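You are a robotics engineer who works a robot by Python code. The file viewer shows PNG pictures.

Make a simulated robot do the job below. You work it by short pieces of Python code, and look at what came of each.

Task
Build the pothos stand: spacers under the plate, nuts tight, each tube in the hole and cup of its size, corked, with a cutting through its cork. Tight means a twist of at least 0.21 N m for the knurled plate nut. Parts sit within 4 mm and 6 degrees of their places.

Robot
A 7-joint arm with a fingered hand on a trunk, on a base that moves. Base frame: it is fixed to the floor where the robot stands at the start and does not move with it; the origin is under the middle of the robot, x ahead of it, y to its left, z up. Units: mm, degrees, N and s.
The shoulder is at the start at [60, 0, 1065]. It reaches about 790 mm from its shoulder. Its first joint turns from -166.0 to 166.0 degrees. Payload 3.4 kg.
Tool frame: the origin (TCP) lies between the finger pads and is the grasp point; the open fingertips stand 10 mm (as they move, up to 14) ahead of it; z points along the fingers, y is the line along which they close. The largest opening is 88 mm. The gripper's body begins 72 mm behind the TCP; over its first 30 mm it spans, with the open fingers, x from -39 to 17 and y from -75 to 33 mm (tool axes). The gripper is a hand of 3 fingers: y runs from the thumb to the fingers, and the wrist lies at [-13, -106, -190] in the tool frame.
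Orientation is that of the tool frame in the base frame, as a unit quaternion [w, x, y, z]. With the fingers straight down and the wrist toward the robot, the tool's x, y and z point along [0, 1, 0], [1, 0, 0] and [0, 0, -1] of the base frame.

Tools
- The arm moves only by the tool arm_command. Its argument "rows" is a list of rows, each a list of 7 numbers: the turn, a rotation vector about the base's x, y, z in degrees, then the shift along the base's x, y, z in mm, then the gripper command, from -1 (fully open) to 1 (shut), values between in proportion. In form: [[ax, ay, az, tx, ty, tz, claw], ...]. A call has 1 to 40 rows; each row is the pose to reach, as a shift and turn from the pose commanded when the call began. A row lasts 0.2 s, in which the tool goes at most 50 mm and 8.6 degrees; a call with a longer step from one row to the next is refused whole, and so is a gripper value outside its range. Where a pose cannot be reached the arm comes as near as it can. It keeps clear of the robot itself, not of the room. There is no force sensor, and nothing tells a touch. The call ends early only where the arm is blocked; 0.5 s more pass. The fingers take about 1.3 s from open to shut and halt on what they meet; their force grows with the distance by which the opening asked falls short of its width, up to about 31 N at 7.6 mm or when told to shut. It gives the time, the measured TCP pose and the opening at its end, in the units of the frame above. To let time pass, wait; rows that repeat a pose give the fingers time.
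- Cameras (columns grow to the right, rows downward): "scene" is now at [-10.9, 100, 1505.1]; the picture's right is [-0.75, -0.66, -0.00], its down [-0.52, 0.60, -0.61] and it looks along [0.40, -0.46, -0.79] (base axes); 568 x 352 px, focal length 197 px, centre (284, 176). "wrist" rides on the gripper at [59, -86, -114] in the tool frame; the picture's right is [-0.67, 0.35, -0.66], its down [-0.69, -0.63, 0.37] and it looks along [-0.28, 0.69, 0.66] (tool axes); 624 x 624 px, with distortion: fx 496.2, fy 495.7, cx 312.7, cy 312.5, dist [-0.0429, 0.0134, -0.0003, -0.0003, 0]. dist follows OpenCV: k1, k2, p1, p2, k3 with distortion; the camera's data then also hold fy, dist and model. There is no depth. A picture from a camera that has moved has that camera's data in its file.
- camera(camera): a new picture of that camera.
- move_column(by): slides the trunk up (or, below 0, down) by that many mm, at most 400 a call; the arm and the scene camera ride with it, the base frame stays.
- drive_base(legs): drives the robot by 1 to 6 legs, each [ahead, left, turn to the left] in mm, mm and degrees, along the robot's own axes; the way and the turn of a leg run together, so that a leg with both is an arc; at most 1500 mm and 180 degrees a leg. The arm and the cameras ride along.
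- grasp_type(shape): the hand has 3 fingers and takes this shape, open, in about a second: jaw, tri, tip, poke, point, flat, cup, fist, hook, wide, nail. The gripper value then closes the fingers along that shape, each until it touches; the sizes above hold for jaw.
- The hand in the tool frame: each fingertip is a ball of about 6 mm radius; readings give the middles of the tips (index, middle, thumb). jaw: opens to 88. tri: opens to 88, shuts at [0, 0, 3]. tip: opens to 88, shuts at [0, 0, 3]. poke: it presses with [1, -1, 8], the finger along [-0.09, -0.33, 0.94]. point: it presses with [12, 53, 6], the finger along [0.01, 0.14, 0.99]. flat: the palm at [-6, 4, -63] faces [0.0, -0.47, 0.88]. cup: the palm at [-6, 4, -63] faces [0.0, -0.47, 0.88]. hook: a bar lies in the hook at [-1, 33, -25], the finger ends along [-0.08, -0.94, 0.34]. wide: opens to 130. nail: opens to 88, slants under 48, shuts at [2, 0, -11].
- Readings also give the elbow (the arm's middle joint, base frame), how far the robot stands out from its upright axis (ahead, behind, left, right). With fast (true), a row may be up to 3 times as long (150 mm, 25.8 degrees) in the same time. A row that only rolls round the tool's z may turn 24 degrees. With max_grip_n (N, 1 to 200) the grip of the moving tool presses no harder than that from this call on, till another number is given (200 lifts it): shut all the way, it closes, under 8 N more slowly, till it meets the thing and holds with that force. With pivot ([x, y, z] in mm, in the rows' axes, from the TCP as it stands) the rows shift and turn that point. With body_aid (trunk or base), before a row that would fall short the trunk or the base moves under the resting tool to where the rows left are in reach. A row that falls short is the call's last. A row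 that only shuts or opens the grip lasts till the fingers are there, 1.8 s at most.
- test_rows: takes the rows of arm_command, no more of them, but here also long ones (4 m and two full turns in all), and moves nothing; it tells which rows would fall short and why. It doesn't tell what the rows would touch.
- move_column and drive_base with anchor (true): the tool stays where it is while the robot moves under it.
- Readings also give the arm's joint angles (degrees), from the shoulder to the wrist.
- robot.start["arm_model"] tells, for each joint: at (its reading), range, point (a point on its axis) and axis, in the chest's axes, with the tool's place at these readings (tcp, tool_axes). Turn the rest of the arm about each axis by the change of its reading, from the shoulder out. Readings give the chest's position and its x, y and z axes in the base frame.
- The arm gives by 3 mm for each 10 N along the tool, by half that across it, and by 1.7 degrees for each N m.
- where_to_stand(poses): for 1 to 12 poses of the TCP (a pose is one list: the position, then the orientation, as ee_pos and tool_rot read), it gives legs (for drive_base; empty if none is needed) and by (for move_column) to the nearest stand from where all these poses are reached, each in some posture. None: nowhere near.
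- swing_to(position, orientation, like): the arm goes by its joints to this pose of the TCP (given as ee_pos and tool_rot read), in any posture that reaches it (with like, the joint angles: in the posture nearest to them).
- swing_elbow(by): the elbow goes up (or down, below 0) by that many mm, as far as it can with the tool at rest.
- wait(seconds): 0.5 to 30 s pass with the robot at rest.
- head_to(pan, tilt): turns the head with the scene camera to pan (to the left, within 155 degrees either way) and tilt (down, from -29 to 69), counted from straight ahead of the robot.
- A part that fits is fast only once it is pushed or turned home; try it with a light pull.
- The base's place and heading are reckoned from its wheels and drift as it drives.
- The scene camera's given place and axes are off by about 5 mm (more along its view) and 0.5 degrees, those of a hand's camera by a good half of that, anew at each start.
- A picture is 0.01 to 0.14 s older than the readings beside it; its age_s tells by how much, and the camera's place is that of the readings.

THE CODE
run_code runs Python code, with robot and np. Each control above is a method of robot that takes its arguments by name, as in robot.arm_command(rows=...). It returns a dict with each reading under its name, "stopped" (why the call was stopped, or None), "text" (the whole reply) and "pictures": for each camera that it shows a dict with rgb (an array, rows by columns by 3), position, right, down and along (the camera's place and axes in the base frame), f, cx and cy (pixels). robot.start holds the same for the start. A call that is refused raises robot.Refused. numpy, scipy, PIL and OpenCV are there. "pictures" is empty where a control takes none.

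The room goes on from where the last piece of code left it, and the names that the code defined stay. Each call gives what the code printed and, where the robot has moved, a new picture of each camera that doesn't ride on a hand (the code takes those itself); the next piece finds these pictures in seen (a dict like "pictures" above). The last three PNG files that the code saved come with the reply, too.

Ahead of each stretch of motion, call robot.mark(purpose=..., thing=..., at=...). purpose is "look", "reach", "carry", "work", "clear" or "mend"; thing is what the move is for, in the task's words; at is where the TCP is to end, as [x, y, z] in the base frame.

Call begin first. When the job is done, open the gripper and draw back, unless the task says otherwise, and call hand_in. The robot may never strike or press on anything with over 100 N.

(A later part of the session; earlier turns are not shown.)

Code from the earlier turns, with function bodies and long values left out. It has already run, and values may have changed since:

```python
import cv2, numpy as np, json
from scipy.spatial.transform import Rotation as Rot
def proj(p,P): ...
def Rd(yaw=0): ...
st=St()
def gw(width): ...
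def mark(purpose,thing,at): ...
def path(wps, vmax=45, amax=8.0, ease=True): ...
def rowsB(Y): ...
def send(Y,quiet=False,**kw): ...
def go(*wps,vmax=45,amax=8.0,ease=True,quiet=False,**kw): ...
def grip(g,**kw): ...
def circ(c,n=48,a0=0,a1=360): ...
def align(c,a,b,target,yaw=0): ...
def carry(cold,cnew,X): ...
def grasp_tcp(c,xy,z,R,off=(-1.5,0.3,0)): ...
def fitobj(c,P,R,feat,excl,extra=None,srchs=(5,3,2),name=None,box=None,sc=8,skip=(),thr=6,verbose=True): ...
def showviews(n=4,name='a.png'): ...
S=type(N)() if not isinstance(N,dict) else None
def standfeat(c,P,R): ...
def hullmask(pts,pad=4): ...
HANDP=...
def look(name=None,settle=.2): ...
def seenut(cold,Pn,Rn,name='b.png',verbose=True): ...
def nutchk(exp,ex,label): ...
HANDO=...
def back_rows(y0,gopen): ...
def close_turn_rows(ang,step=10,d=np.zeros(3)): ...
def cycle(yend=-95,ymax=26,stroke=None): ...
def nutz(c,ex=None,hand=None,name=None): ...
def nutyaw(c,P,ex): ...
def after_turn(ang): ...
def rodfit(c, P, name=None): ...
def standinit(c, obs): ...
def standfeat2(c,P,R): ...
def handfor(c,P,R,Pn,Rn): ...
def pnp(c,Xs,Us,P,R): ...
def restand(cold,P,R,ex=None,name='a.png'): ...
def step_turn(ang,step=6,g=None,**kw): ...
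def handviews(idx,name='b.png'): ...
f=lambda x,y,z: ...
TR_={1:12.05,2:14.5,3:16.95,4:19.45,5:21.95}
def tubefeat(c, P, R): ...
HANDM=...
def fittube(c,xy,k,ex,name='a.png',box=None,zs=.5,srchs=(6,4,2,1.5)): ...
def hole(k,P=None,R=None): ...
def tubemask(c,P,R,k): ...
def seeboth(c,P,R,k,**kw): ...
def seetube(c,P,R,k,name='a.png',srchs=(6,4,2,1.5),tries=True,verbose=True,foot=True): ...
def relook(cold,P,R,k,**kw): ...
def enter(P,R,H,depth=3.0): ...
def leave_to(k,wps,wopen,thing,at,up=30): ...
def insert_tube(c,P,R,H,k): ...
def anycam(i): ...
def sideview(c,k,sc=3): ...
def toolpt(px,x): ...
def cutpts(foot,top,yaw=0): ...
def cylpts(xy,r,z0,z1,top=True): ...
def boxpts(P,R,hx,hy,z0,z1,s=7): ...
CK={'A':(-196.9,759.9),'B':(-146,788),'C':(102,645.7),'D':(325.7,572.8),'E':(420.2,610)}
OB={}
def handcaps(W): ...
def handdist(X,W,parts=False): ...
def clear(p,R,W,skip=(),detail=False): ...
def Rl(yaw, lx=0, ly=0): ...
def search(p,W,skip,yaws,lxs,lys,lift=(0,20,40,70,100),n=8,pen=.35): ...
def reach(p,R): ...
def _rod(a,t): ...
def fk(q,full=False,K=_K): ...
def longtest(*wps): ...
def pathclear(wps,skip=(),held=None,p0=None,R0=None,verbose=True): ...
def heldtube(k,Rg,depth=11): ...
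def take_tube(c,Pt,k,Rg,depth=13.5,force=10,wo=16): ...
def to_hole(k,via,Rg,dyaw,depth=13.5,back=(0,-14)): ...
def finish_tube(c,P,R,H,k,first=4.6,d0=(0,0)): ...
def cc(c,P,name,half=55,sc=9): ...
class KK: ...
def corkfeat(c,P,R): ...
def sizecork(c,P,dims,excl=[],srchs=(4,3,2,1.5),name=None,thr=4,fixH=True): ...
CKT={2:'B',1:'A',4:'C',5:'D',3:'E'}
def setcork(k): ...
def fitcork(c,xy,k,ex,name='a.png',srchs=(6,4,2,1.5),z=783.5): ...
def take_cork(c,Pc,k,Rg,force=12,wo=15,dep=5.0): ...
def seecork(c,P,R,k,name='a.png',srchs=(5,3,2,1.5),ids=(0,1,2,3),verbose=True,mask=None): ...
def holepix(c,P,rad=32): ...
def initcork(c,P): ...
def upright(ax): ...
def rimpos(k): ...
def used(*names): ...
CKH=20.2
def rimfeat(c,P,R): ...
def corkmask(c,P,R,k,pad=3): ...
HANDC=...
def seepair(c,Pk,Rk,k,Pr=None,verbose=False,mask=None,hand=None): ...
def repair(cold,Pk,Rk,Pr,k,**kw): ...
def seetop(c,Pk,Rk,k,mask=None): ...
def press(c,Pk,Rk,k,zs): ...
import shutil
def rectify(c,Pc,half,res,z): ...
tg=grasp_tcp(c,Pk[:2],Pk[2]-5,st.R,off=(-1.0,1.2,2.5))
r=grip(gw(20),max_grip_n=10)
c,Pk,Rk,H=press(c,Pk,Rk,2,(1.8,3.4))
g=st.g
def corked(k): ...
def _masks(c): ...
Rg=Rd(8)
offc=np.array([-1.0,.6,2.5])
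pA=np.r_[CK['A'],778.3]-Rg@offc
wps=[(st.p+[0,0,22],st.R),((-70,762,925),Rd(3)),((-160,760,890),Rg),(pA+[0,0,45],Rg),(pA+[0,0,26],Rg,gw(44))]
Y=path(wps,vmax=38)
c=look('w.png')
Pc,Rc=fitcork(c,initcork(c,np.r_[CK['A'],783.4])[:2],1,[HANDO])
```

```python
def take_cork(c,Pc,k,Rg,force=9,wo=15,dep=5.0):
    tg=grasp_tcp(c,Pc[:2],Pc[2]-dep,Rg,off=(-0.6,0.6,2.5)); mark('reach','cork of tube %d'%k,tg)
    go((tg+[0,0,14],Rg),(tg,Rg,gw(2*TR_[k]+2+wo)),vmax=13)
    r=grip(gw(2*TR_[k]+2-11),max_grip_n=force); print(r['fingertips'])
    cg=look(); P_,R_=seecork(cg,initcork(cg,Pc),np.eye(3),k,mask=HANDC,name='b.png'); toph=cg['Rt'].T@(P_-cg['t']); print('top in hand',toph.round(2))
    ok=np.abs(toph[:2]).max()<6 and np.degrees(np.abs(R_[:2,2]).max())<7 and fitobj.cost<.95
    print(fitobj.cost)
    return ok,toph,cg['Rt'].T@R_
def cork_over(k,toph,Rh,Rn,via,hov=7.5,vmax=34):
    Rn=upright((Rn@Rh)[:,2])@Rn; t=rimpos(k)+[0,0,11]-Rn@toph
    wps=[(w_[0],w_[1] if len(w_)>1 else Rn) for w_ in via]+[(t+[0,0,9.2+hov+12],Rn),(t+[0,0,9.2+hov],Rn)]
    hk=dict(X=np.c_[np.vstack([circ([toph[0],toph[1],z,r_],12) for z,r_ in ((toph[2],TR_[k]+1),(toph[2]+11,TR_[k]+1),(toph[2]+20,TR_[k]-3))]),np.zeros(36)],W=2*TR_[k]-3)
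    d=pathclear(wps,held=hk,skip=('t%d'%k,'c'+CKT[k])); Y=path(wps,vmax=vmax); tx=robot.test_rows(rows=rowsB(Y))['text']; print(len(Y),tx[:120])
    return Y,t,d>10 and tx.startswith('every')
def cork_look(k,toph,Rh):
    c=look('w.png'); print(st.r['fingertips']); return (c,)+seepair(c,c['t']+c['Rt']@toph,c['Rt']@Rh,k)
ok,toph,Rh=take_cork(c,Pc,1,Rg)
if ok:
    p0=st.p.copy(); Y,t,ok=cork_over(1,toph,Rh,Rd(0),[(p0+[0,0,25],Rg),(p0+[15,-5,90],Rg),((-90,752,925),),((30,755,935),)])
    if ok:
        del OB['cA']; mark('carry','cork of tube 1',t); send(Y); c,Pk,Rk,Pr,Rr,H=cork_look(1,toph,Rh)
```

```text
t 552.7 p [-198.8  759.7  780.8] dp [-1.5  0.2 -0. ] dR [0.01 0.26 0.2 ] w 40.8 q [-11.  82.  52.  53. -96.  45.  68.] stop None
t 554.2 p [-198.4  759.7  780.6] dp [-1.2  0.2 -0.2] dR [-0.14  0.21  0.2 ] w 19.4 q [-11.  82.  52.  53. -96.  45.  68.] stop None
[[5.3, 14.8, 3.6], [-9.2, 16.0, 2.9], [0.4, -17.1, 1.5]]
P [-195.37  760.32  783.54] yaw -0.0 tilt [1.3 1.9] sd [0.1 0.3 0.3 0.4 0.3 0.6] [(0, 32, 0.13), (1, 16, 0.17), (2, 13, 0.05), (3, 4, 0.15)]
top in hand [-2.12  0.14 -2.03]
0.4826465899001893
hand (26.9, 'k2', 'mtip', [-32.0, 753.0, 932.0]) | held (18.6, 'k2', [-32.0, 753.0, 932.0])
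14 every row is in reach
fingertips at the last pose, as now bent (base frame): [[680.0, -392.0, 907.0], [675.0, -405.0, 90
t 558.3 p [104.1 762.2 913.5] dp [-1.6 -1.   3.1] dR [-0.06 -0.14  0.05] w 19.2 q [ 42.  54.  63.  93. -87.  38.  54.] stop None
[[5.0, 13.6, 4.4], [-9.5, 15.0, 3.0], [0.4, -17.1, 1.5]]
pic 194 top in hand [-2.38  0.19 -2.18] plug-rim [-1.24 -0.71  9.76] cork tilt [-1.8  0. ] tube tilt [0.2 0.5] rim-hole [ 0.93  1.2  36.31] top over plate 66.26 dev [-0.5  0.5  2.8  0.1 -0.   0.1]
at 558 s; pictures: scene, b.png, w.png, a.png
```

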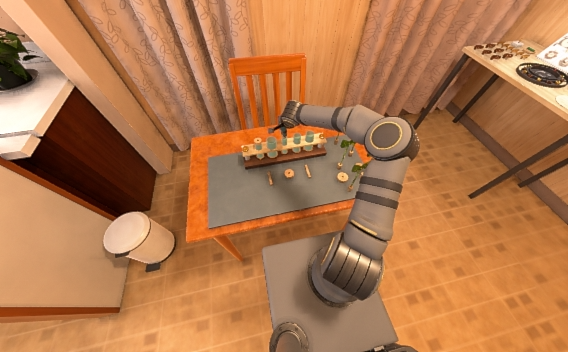

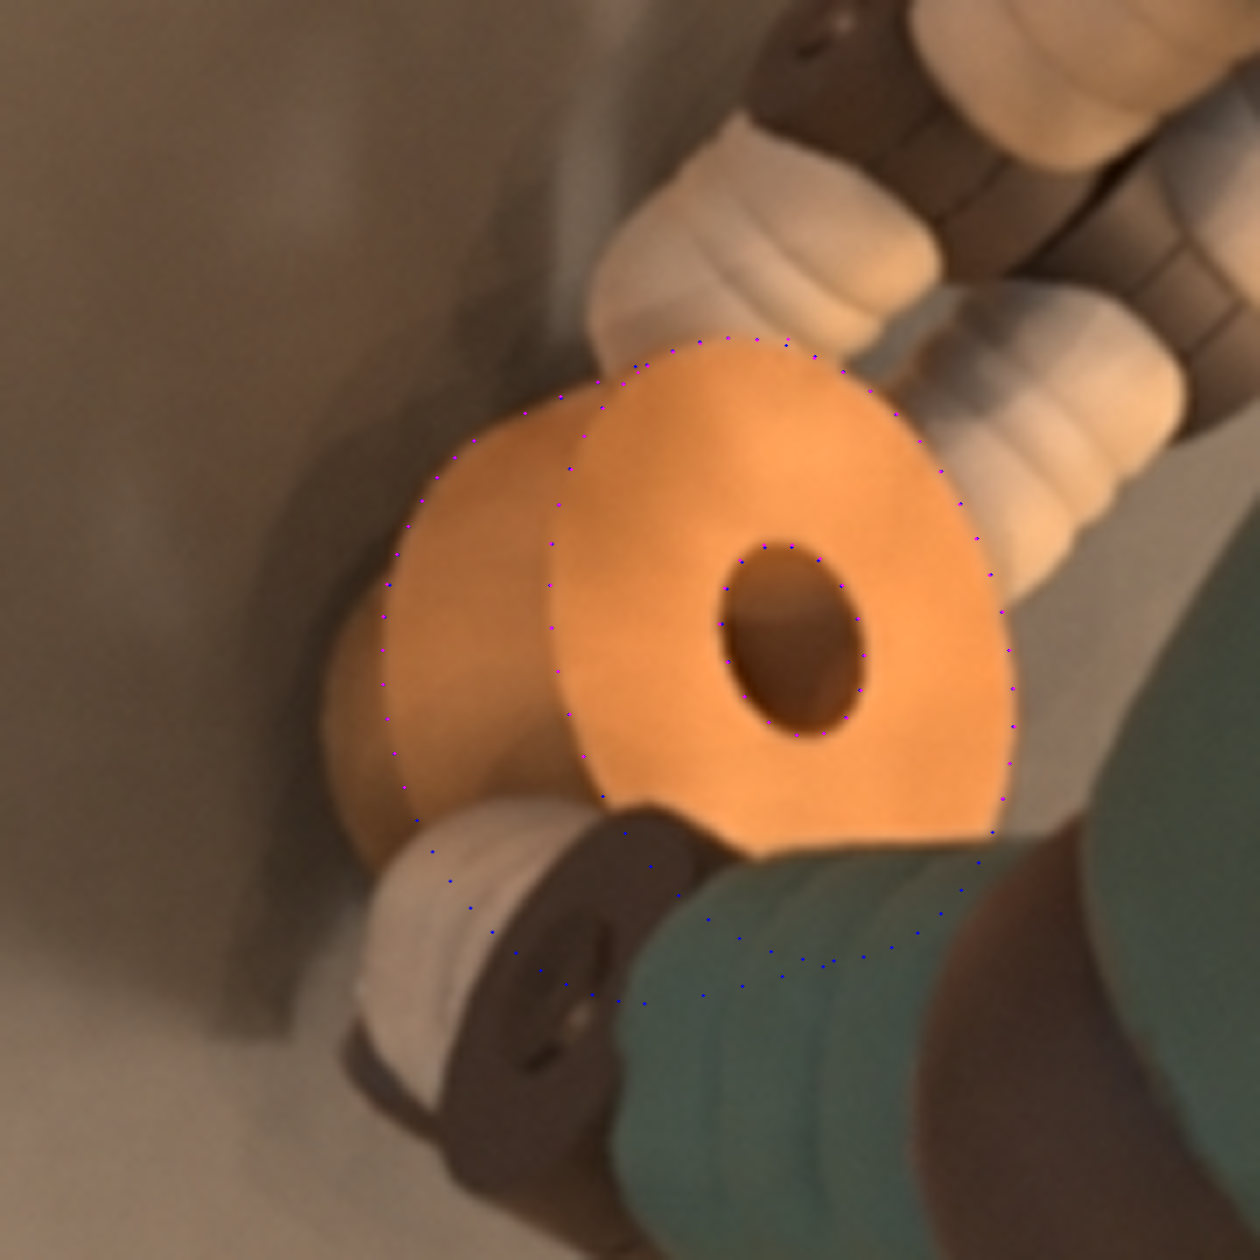

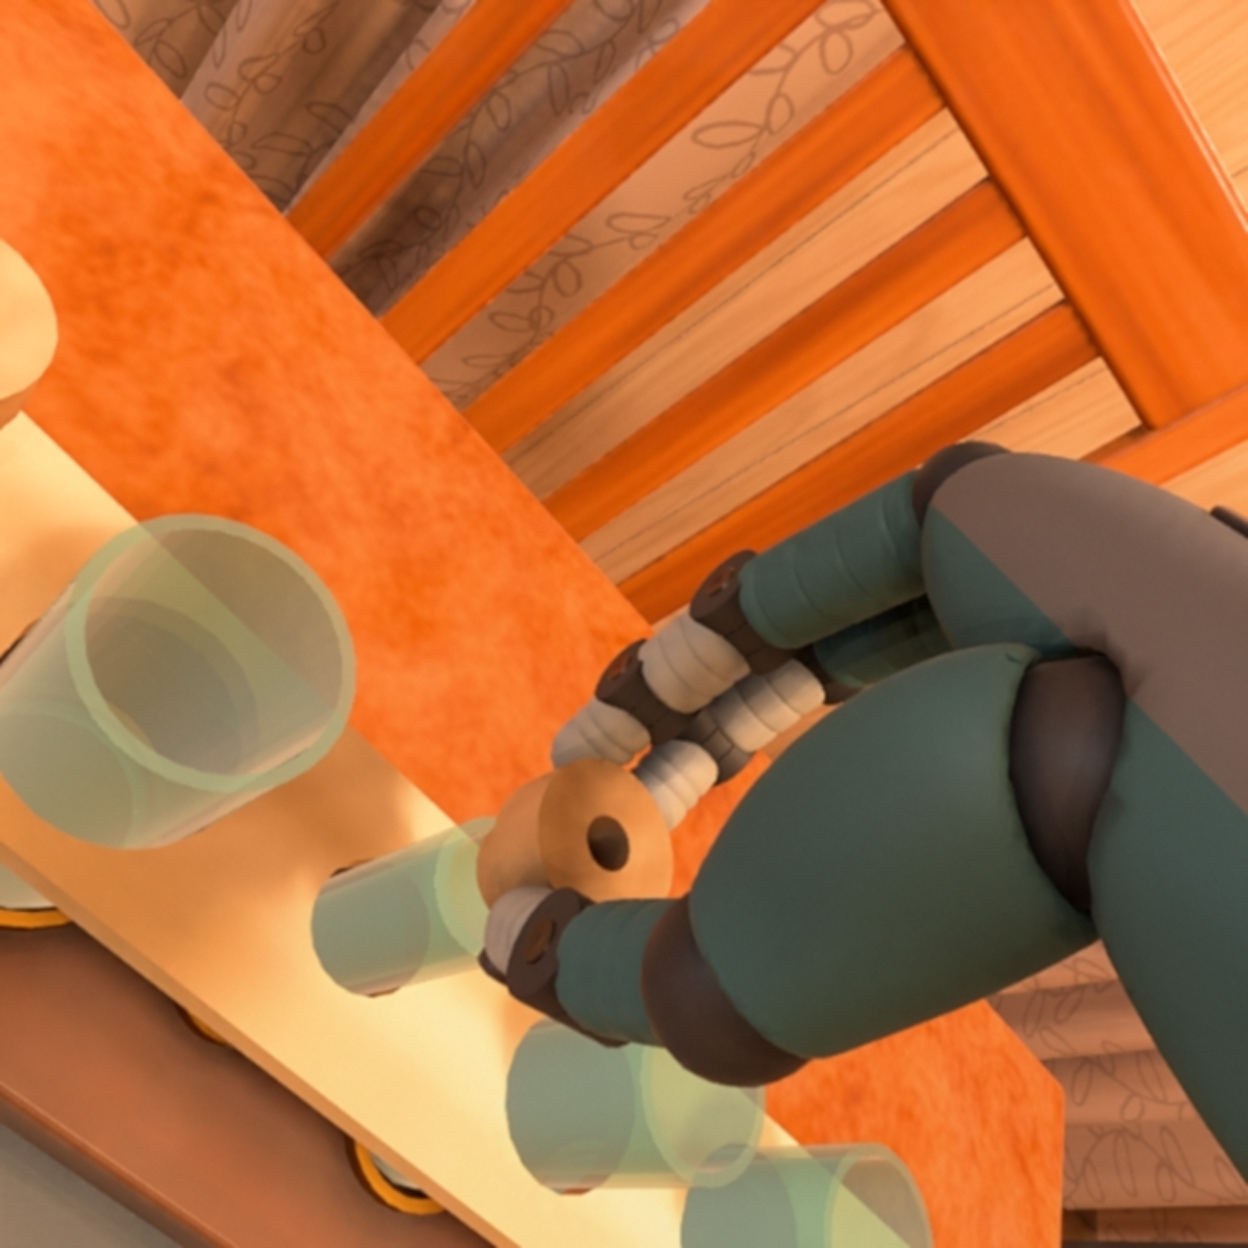

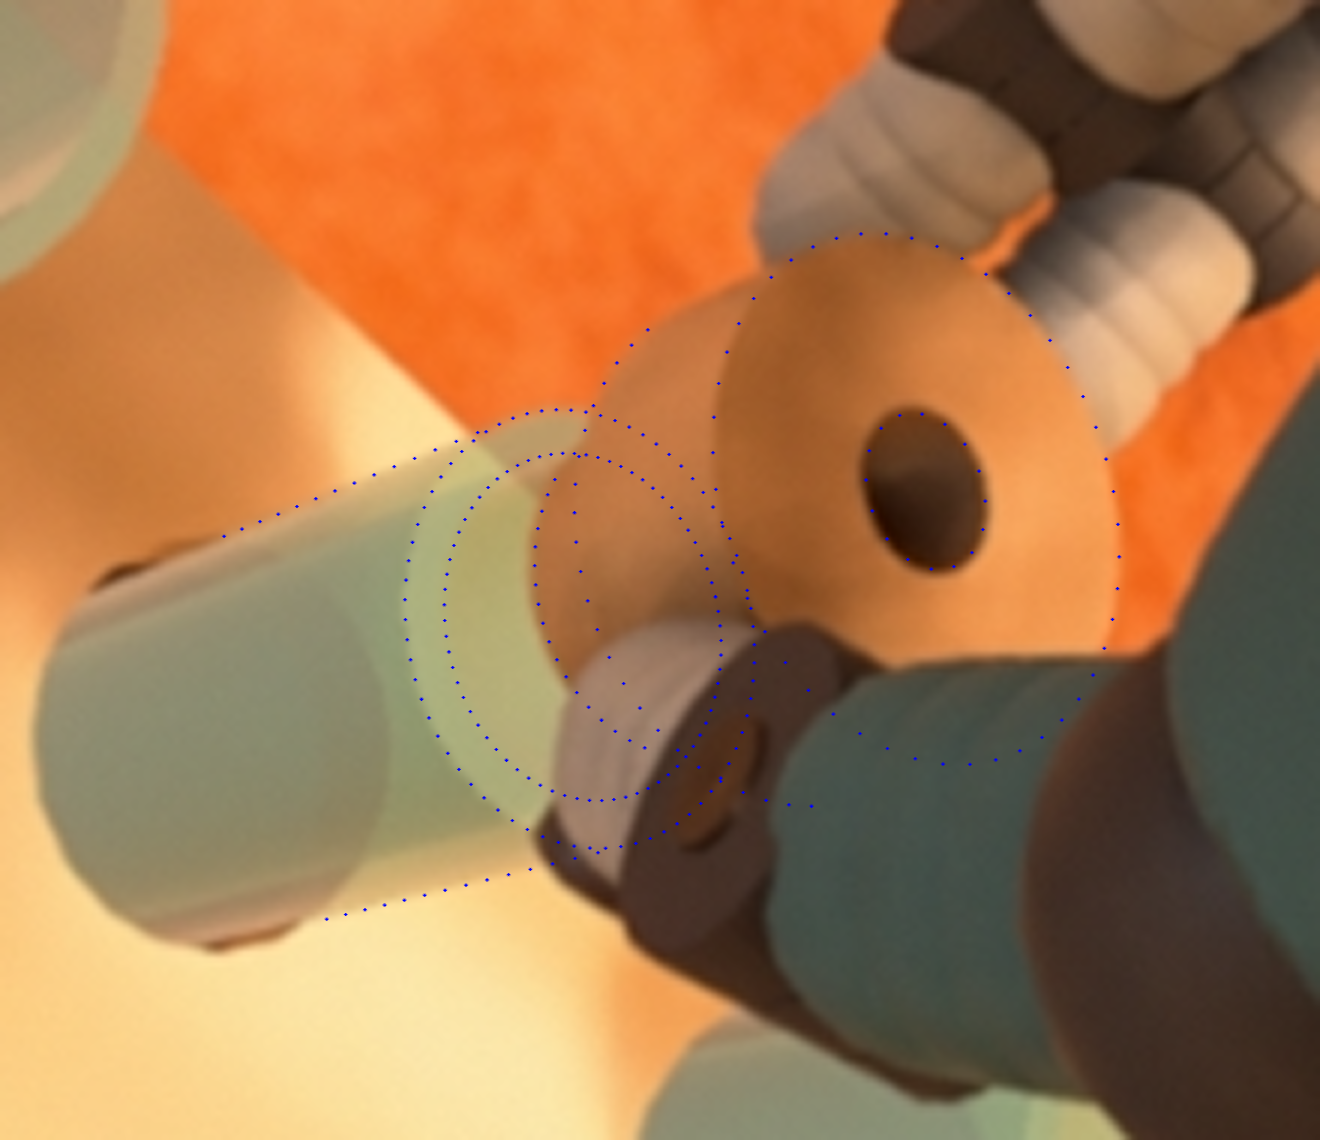

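```python
DC=np.array([-.2,-.5,.6])
def cork_near(c,Pk,Rk,Pr,H,k,h=3.2,wnom=.7):
    Hc=st.p-(c['t']-H); Hn=hole(k)+DC; print('hole in command space',(Hc-hole(k)).round(2))
    bot=Pk-CKH*Rk[:,2]; tp,tR=align(c,bot,Pk,Pr+[0,0,h]); tp=tp+wnom*(Hn-Hc)
    d=tp-st.p; rv=np.degrees(Rot.from_matrix(tR@st.R.T).as_rotvec()); g=st.g
    send(np.array([[*rv,d[0],d[1],d[2]*.35,g],[*rv,d[0],d[1],d[2]*.8,g],[*rv,*d,g]]))
    return repair(c,Pk,Rk,Pr,k)
def cork_in(c,Pk,Rk,Pr,k,gain=.9):
    e=Pk-CKH*Rk[:,2]-Pr; d=-gain*e[:2]; g=st.g; h=e[2]; z0=(c['Rt'].T@(Pk-c['t']))[2]
    send(np.array([[0,0,0,*d,-h*.3,g],[0,0,0,*d,-h*.75,g],[0,0,0,*d,-h-1,g],[0,0,0,*d,-h-3.2,g]]))
    c,Pk,Rk,Pr,Rr,H=repair(c,Pk,Rk,Pr,k); e=Pk-CKH*Rk[:,2]-Pr
    if e[2]>-1.7 or np.degrees(np.abs(Rk[:2,2]).max())>3.5: print('not in'); return False,c,Pk,Rk,Pr,H
    h=Pk[2]-H[2]-47.1+1.6; mark('work','cork of tube %d'%k,st.p-[0,0,h])
    c,Pk,Rk,H=press(c,Pk,Rk,k,(-h*.4,-h*.75,-h))
    return abs(Pk[2]-H[2]-47.1)<.9,c,Pk,Rk,Pr,H
c,Pk,Rk,Pr,Rr,H=cork_near(c,Pk,Rk,Pr,H,1)
e=Pk-CKH*Rk[:,2]-Pr
if np.linalg.norm(e[:2])<1.5 and e[2]>1.2:
    ok,c,Pk,Rk,Pr,H=cork_in(c,Pk,Rk,Pr,1); print(ok)
```

```text
hole in command space [ 1.21 -0.46 -1.9 ]
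t 559.6 p [106.1 762.2 906.8] dp [-0.5 -1.7  1.1] dR [0.05 0.13 0.18] w 19.2 q [ 43.  55.  63.  93. -86.  37.  54.] stop None
pic 195 top in hand [-2.52  0.36 -1.95] plug-rim [ 0.47 -0.17  3.36] cork tilt [ 0. -0.] tube tilt [0.2 0.4] rim-hole [ 0.82  1.09 36.42] top over plate 59.98 dev [0.5 0.3 1.  0.  0.2 0.2]
t 560.7 p [105.4 762.3 902.4] dp [-0.8 -1.8  3.3] dR [-0.01  0.03  0.18] w 19.9 q [ 42.  56.  62.  93. -87.  36.  55.] stop None
pic 196 top in hand [-2.83  0.74 -3.06] plug-rim [-0.33 -0.35 -0.32] cork tilt [3.1 3. ] tube tilt [-0.6  0.1] rim-hole [-0.21  0.37 36.35] top over plate 56.18 dev [-0.3 -0.1  4.2  0.1  0.2  0.2]
not in
False
at 561 s; pictures: scene, a.png
```

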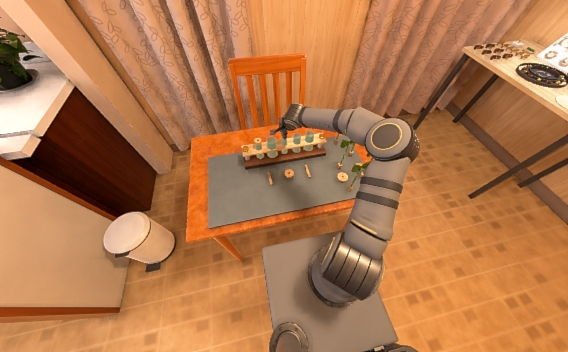

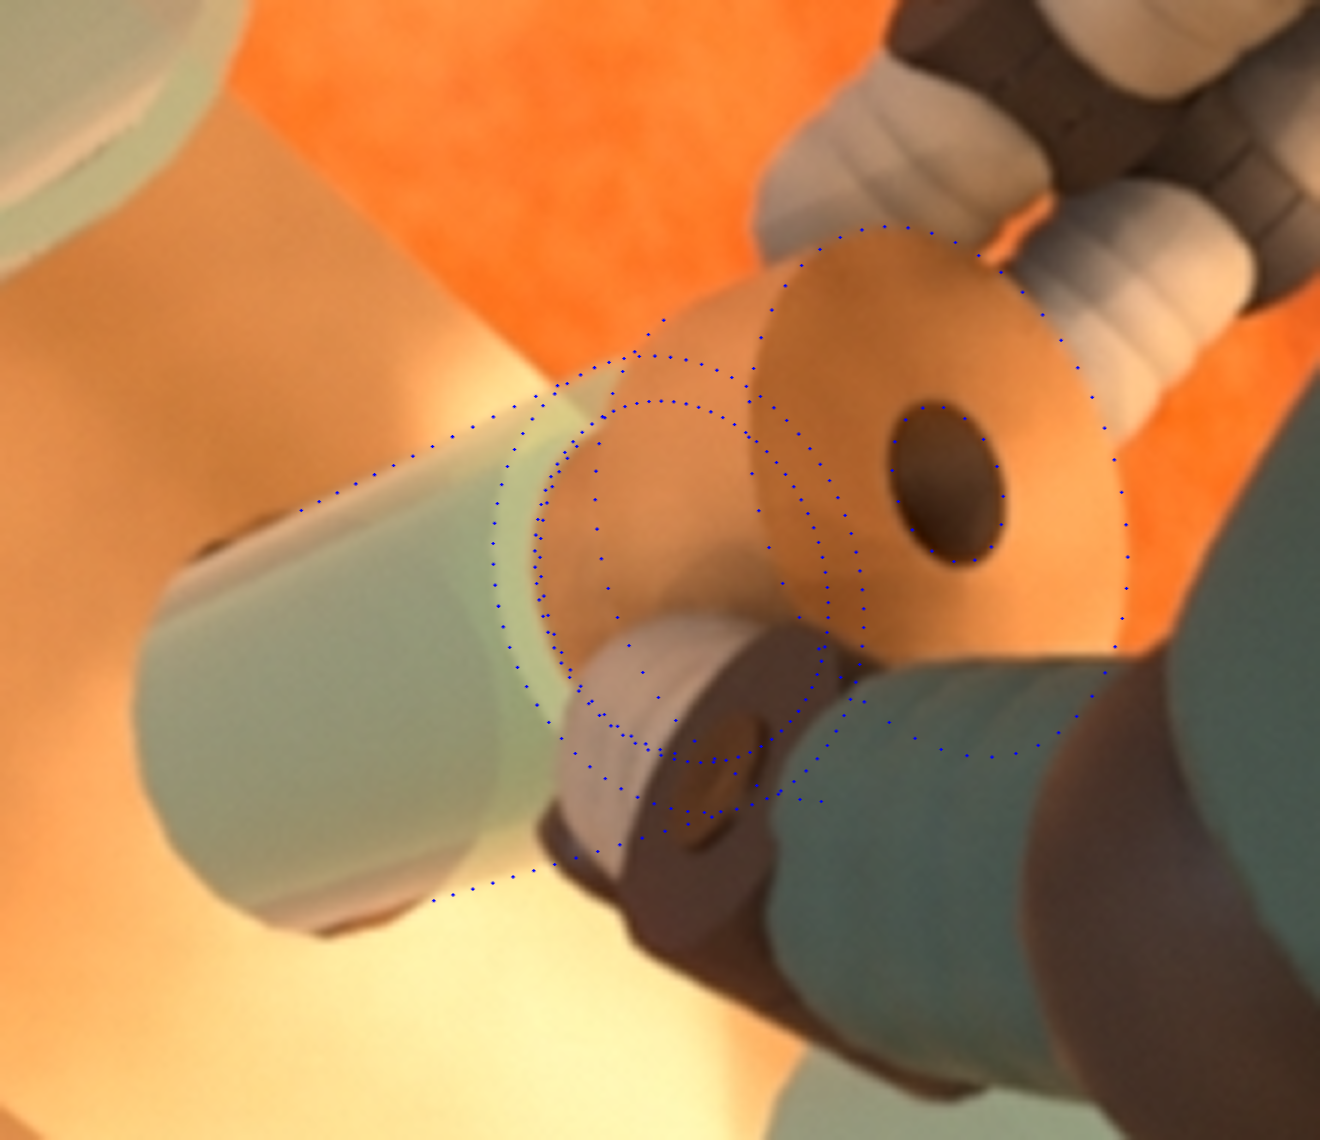

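```python
g=st.g; send(np.array([[0,0,0,0,0,3.5,g],[0,0,0,.7,.7,6.3,g]]))
c,Pk,Rk,Pr,Rr,H=repair(c,Pk,Rk,Pr,1)
```

```text
t 562.3 p [107.8 763.8 906.4] dp [ 0.9 -0.9  1. ] dR [-0.17  0.    0.18] w 18.9 q [ 43.  56.  62.  93. -86.  36.  54.] stop None
pic 197 top in hand [-2.69  0.12 -2.41] plug-rim [ 1.46 -0.08  2.57] cork tilt [0.7 0.5] tube tilt [0.5 0.8] rim-hole [ 1.6   1.25 36.42] top over plate 59.2 dev [1.  0.6 1.8 0.  0.2 0.2]
at 562 s; pictures: scene, a.png
```

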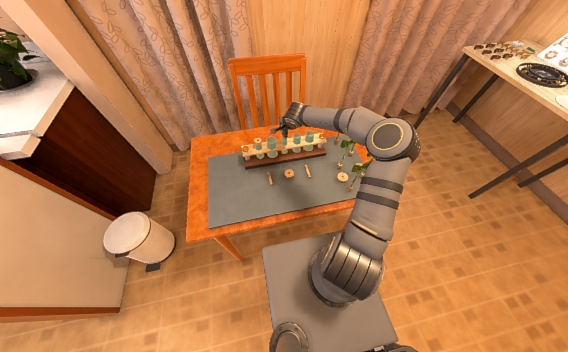

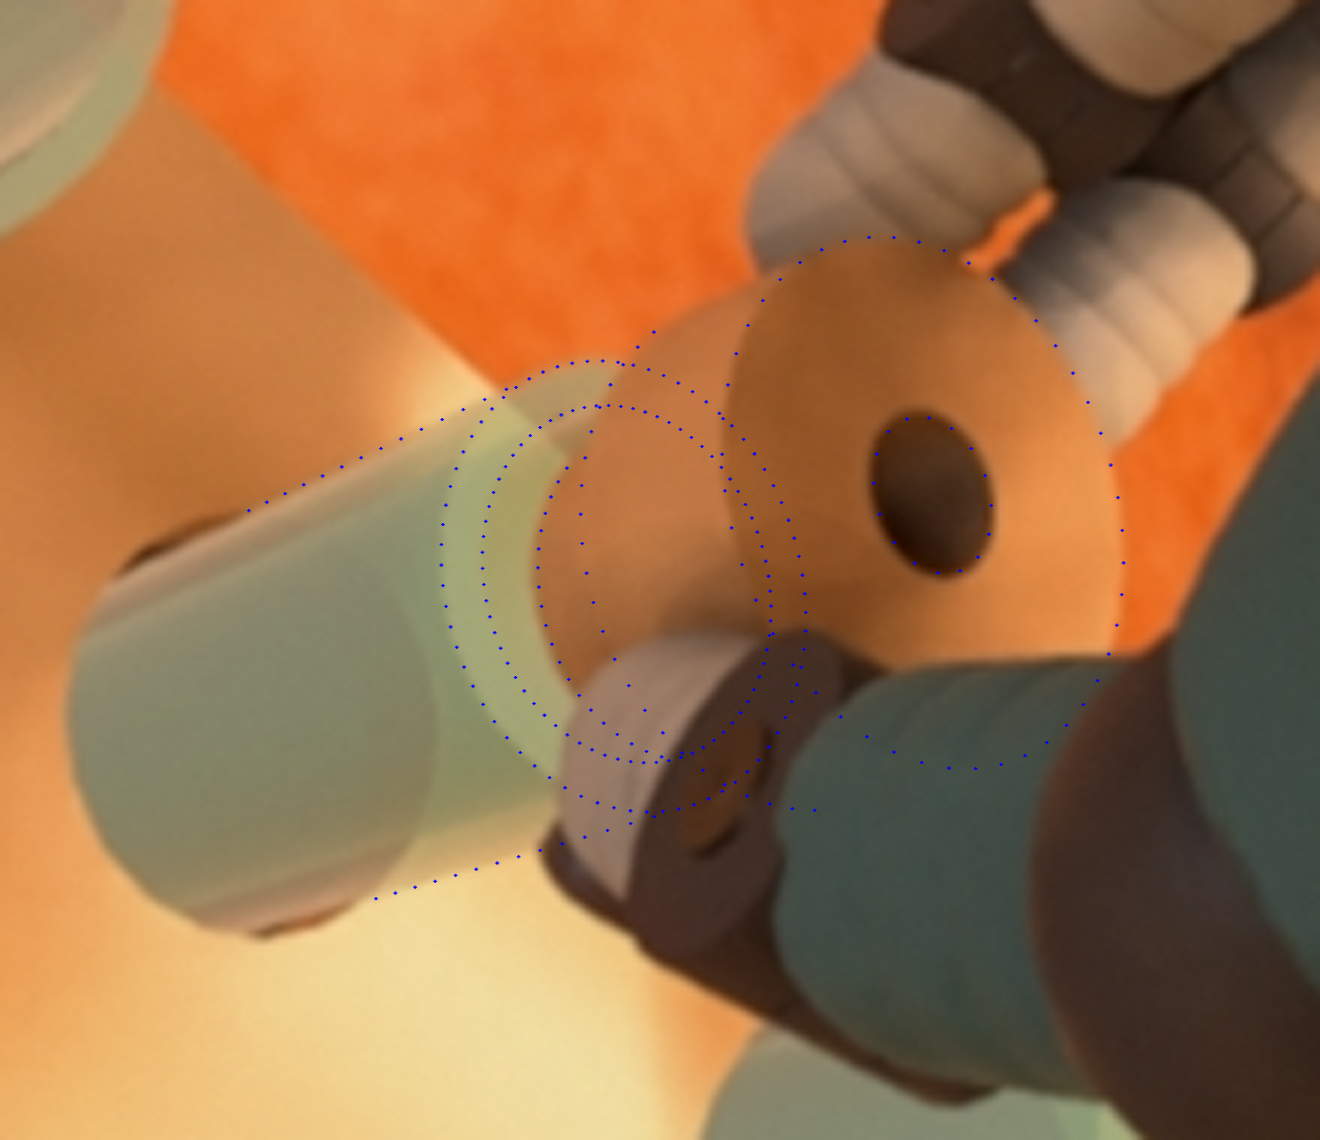

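```python
def cork_try(c,Pk,Rk,Pr,k,d,zs):
    g=st.g; send(np.array([[0,0,0,*d,z,g] for z in zs])); return repair(c,Pk,Rk,Pr,k)
def cork_seat(c,Pk,Rk,H,k):
    h=Pk[2]-H[2]-47.1+1.6; mark('work','cork of tube %d'%k,st.p-[0,0,h])
    c,Pk,Rk,H=press(c,Pk,Rk,k,(-h*.4,-h*.75,-h)); return abs(Pk[2]-H[2]-47.1)<.9,c,Pk,Rk,H
c,Pk,Rk,Pr,Rr,H=cork_try(c,Pk,Rk,Pr,1,(.15,.3),(-1.3,-2.6,-4.4))
if (Pk-CKH*Rk[:,2]-Pr)[2]<-1.0 and np.degrees(np.abs(Rk[:2,2]).max())<2.5:
    shutil.copy('a.png','b.png'); ok,c,Pk,Rk,H=cork_seat(c,Pk,Rk,H,1); print(ok)
```

```text
t 563.3 p [106.  764.9 902.1] dp [-0.9 -0.2  1.1] dR [-0.11  0.1   0.18] w 19.1 q [ 42.  56.  62.  92. -87.  36.  54.] stop None
pic 198 top in hand [-2.08 -0.2  -3.33] plug-rim [2.76 2.79 0.2 ] cork tilt [-4.  -1.2] tube tilt [-0.6 -0.2] rim-hole [ 0.48 -0.63 36.33] top over plate 56.68 dev [-0.3  0.5  2.4  0.1  0.2  0.2]
at 563 s; pictures: scene, a.png
```

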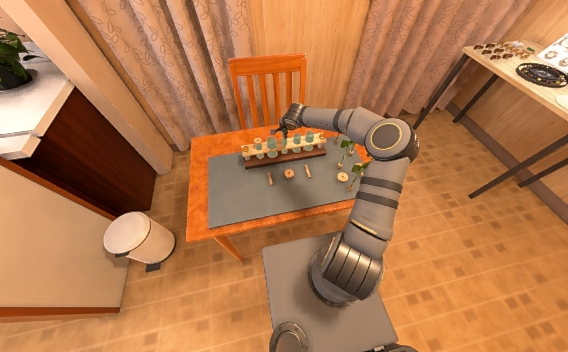

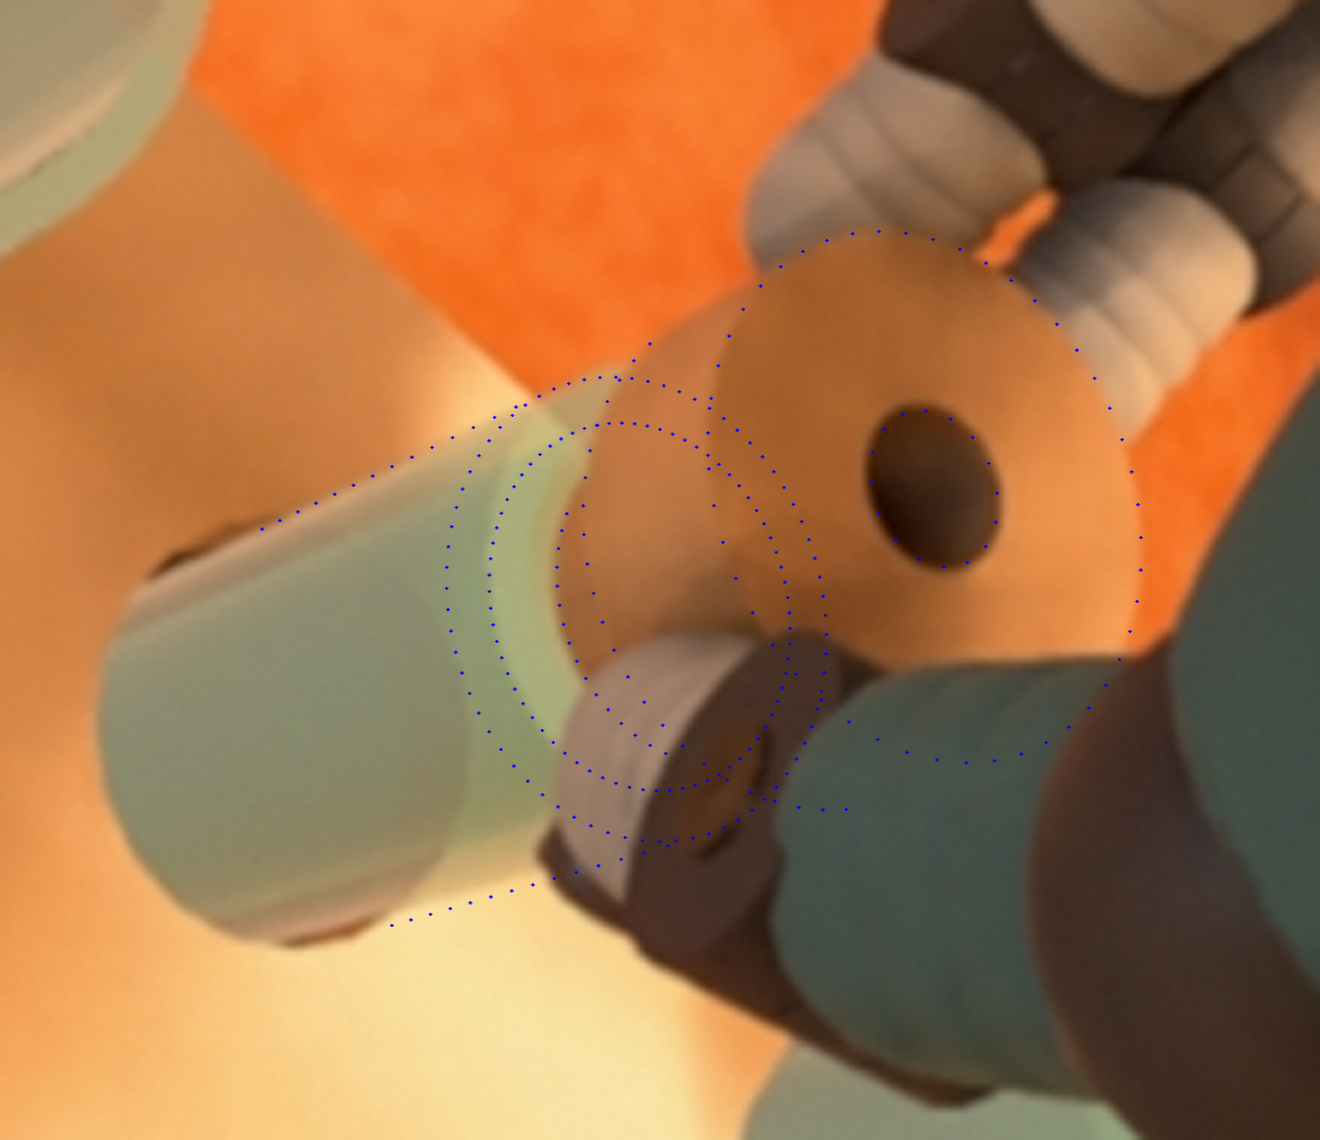

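```python
g=st.g; send(np.array([[0,0,0,-1.1,-.4,0,g],[0,0,0,-2.2,-.75,-.2,g]]))
c,Pk,Rk,Pr,Rr,H=repair(c,Pk,Rk,Pr,1)
```

```text
t 564.3 p [104.9 763.9 900.1] dp [ 0.1 -0.4 -0.7] dR [-0.17  0.    0.09] w 18.9 q [ 42.  56.  62.  93. -87.  36.  55.] stop None
pic 199 top in hand [-2.16  0.04 -2.69] plug-rim [-0.33  0.7  -2.72] cork tilt [-1.9 -0.1] tube tilt [-0.   0.5] rim-hole [-0.14  0.63 36.43] top over plate 53.9 dev [ 0.5  0.8  0.6 -0.1  0.1  0.3]
at 564 s; pictures: scene, a.png
```

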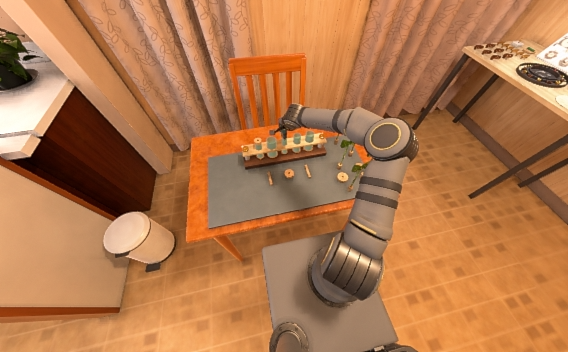

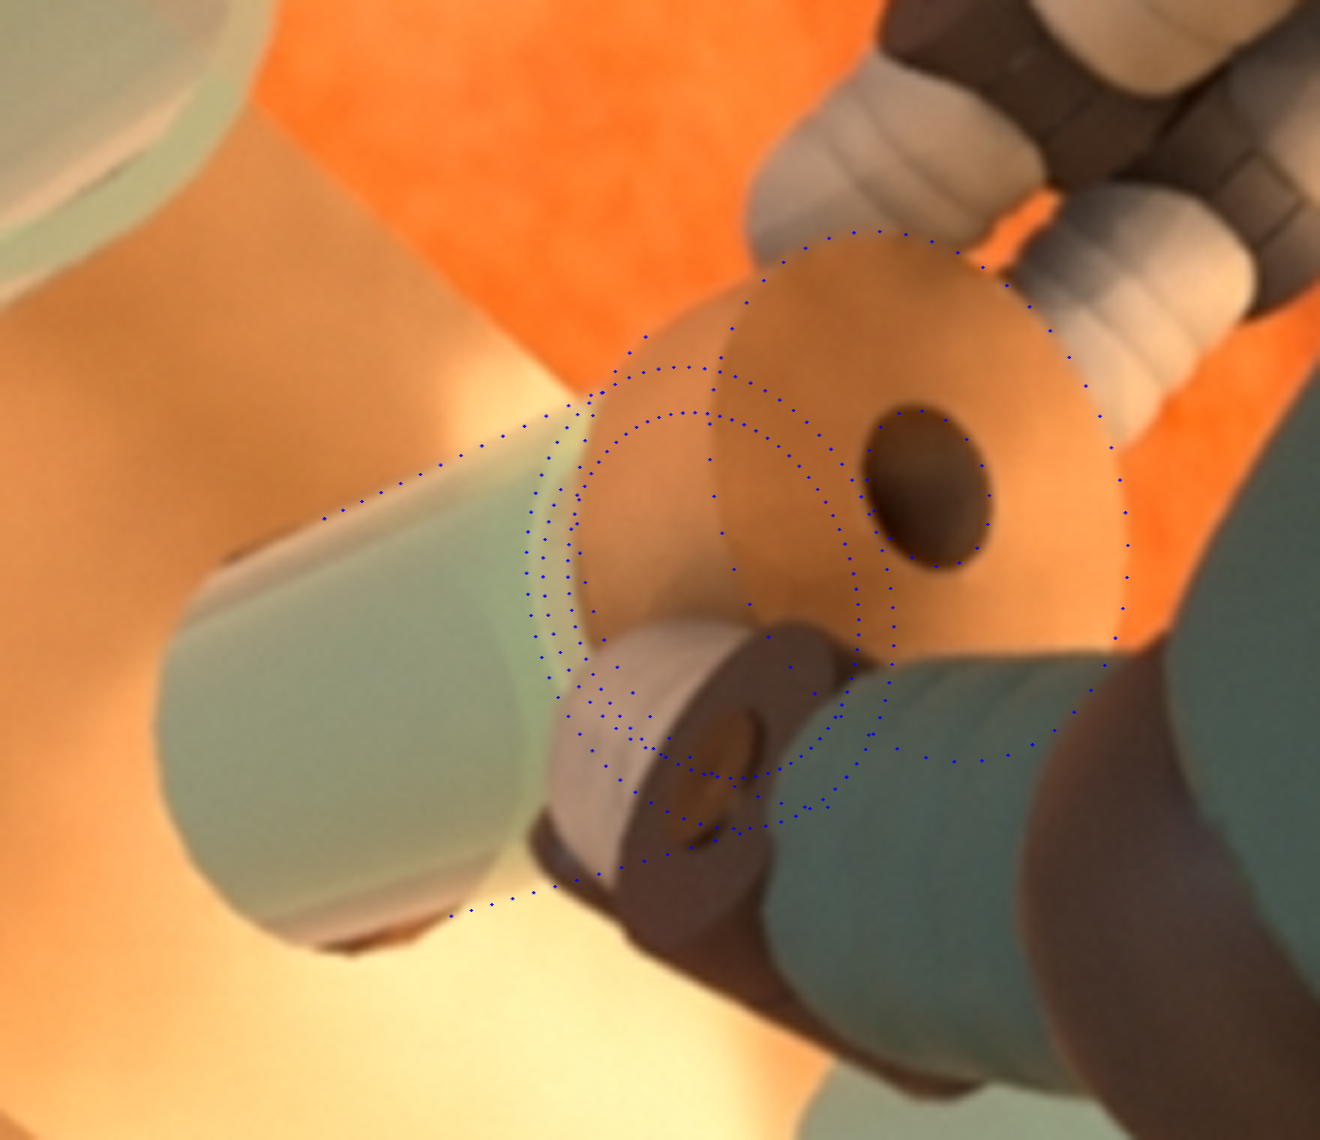

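```python
def cork_seat(c,Pk,Rk,H,k):
    h=Pk[2]-H[2]-47.1+1.8; d=.8*(np.array([.6,.6])-(Pk-H)[:2]); mark('work','cork of tube %d'%k,st.p-[0,0,h]); g=st.g
    send(np.array([[0,0,0,*d,-h*f,g] for f in (.35,.7,1)])); print(st.r['fingertips'])
    cn=look(); Pk=carry(c,cn,Pk)[0]; Rk=cn['Rt']@c['Rt'].T@Rk; Pk,Rk,H=seetop(cn,Pk,Rk,k)
    return abs(Pk[2]-H[2]-47.1)<.9,cn,Pk,Rk,H
ok,c,Pk,Rk,H=cork_seat(c,Pk,Rk,H,1); print(ok); shutil.copy('a.png','b.png')
if ok:
    mark('clear','cork of tube 1',st.p+[0,0,22]); grip(gw(40)); corked(1)
    Rg=Rd(0); pC=np.r_[CK['C'],778.3]-Rg@offc
    wps=[(st.p+[0,0,20],st.R),((104,715,918),Rg),((102,658,875),Rg,gw(52)),(pC+[0,0,45],Rg),(pC+[0,0,26],Rg,gw(58))]
    d=pathclear(wps,skip=('cC','k1','t1')); pathclear(wps[1:],p0=wps[0][0],R0=st.R,skip=('cC',)); Y=path(wps,vmax=34); tx=robot.test_rows(rows=rowsB(Y))['text']; print(tx[:60])
    if d>12 and tx.startswith('every'):
        mark('reach','cork of tube 4',pC); send(Y)
        c=look('w.png'); Pc,Rc=fitcork(c,initcork(c,np.r_[CK['C'],783.4])[:2],4,[HANDM])
```

```text
t 565.3 p [106.7 764.3 892.7] dp [0.5 0.5 0.5] dR [-0.17  0.    0.09] w 18.9 q [ 42.  56.  61.  93. -88.  35.  56.] stop None
[[5.9, 13.8, 3.3], [-8.4, 15.0, 3.2], [-0.6, -16.3, 2.1]]
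pic 200 top in hand [-2.52  0.37 -2.56] cork tilt [-0.  -0.2] top-hole [ 0.94  1.08 46.85] dev [-0.6  0.2  2.  -0.   0.2  0.2] stand [107.8 763.2 848.9]
True
t 566.6 p [105.1 763.7 892.1] dp [-1.1 -0.  -0.1] dR [-0.17  0.    0.09] w 37.2 q [ 42.  56.  60.  93. -88.  35.  56.] stop None
hand (31.3, 't5', 'itip', [106.0, 764.0, 901.0]) | held None
hand (10.6, 'k1', 'mtip', [106.0, 755.0, 915.0]) | held None
every row is in reach
fingertips at the last pose, as now be
t 568.7 p [ 99.6 643.3 806.2] dp [-1.4 -1.8 -0.6] dR [ 0.1  -0.06  0.15] w 58.7 q [  51.   55.   57.  122. -125.   36.   95.] stop None
P [102.16 645.65 783.62] yaw -0.0 tilt [0.  0.1] sd [0.1 0.1 0.2 0.2 0.2 0.6] [(0, 38, 0.09), (1, 16, 0.52), (2, 20, 0.12), (3, 4, 0.15)]
at 569 s; pictures: scene, b.png, w.png, a.png
```

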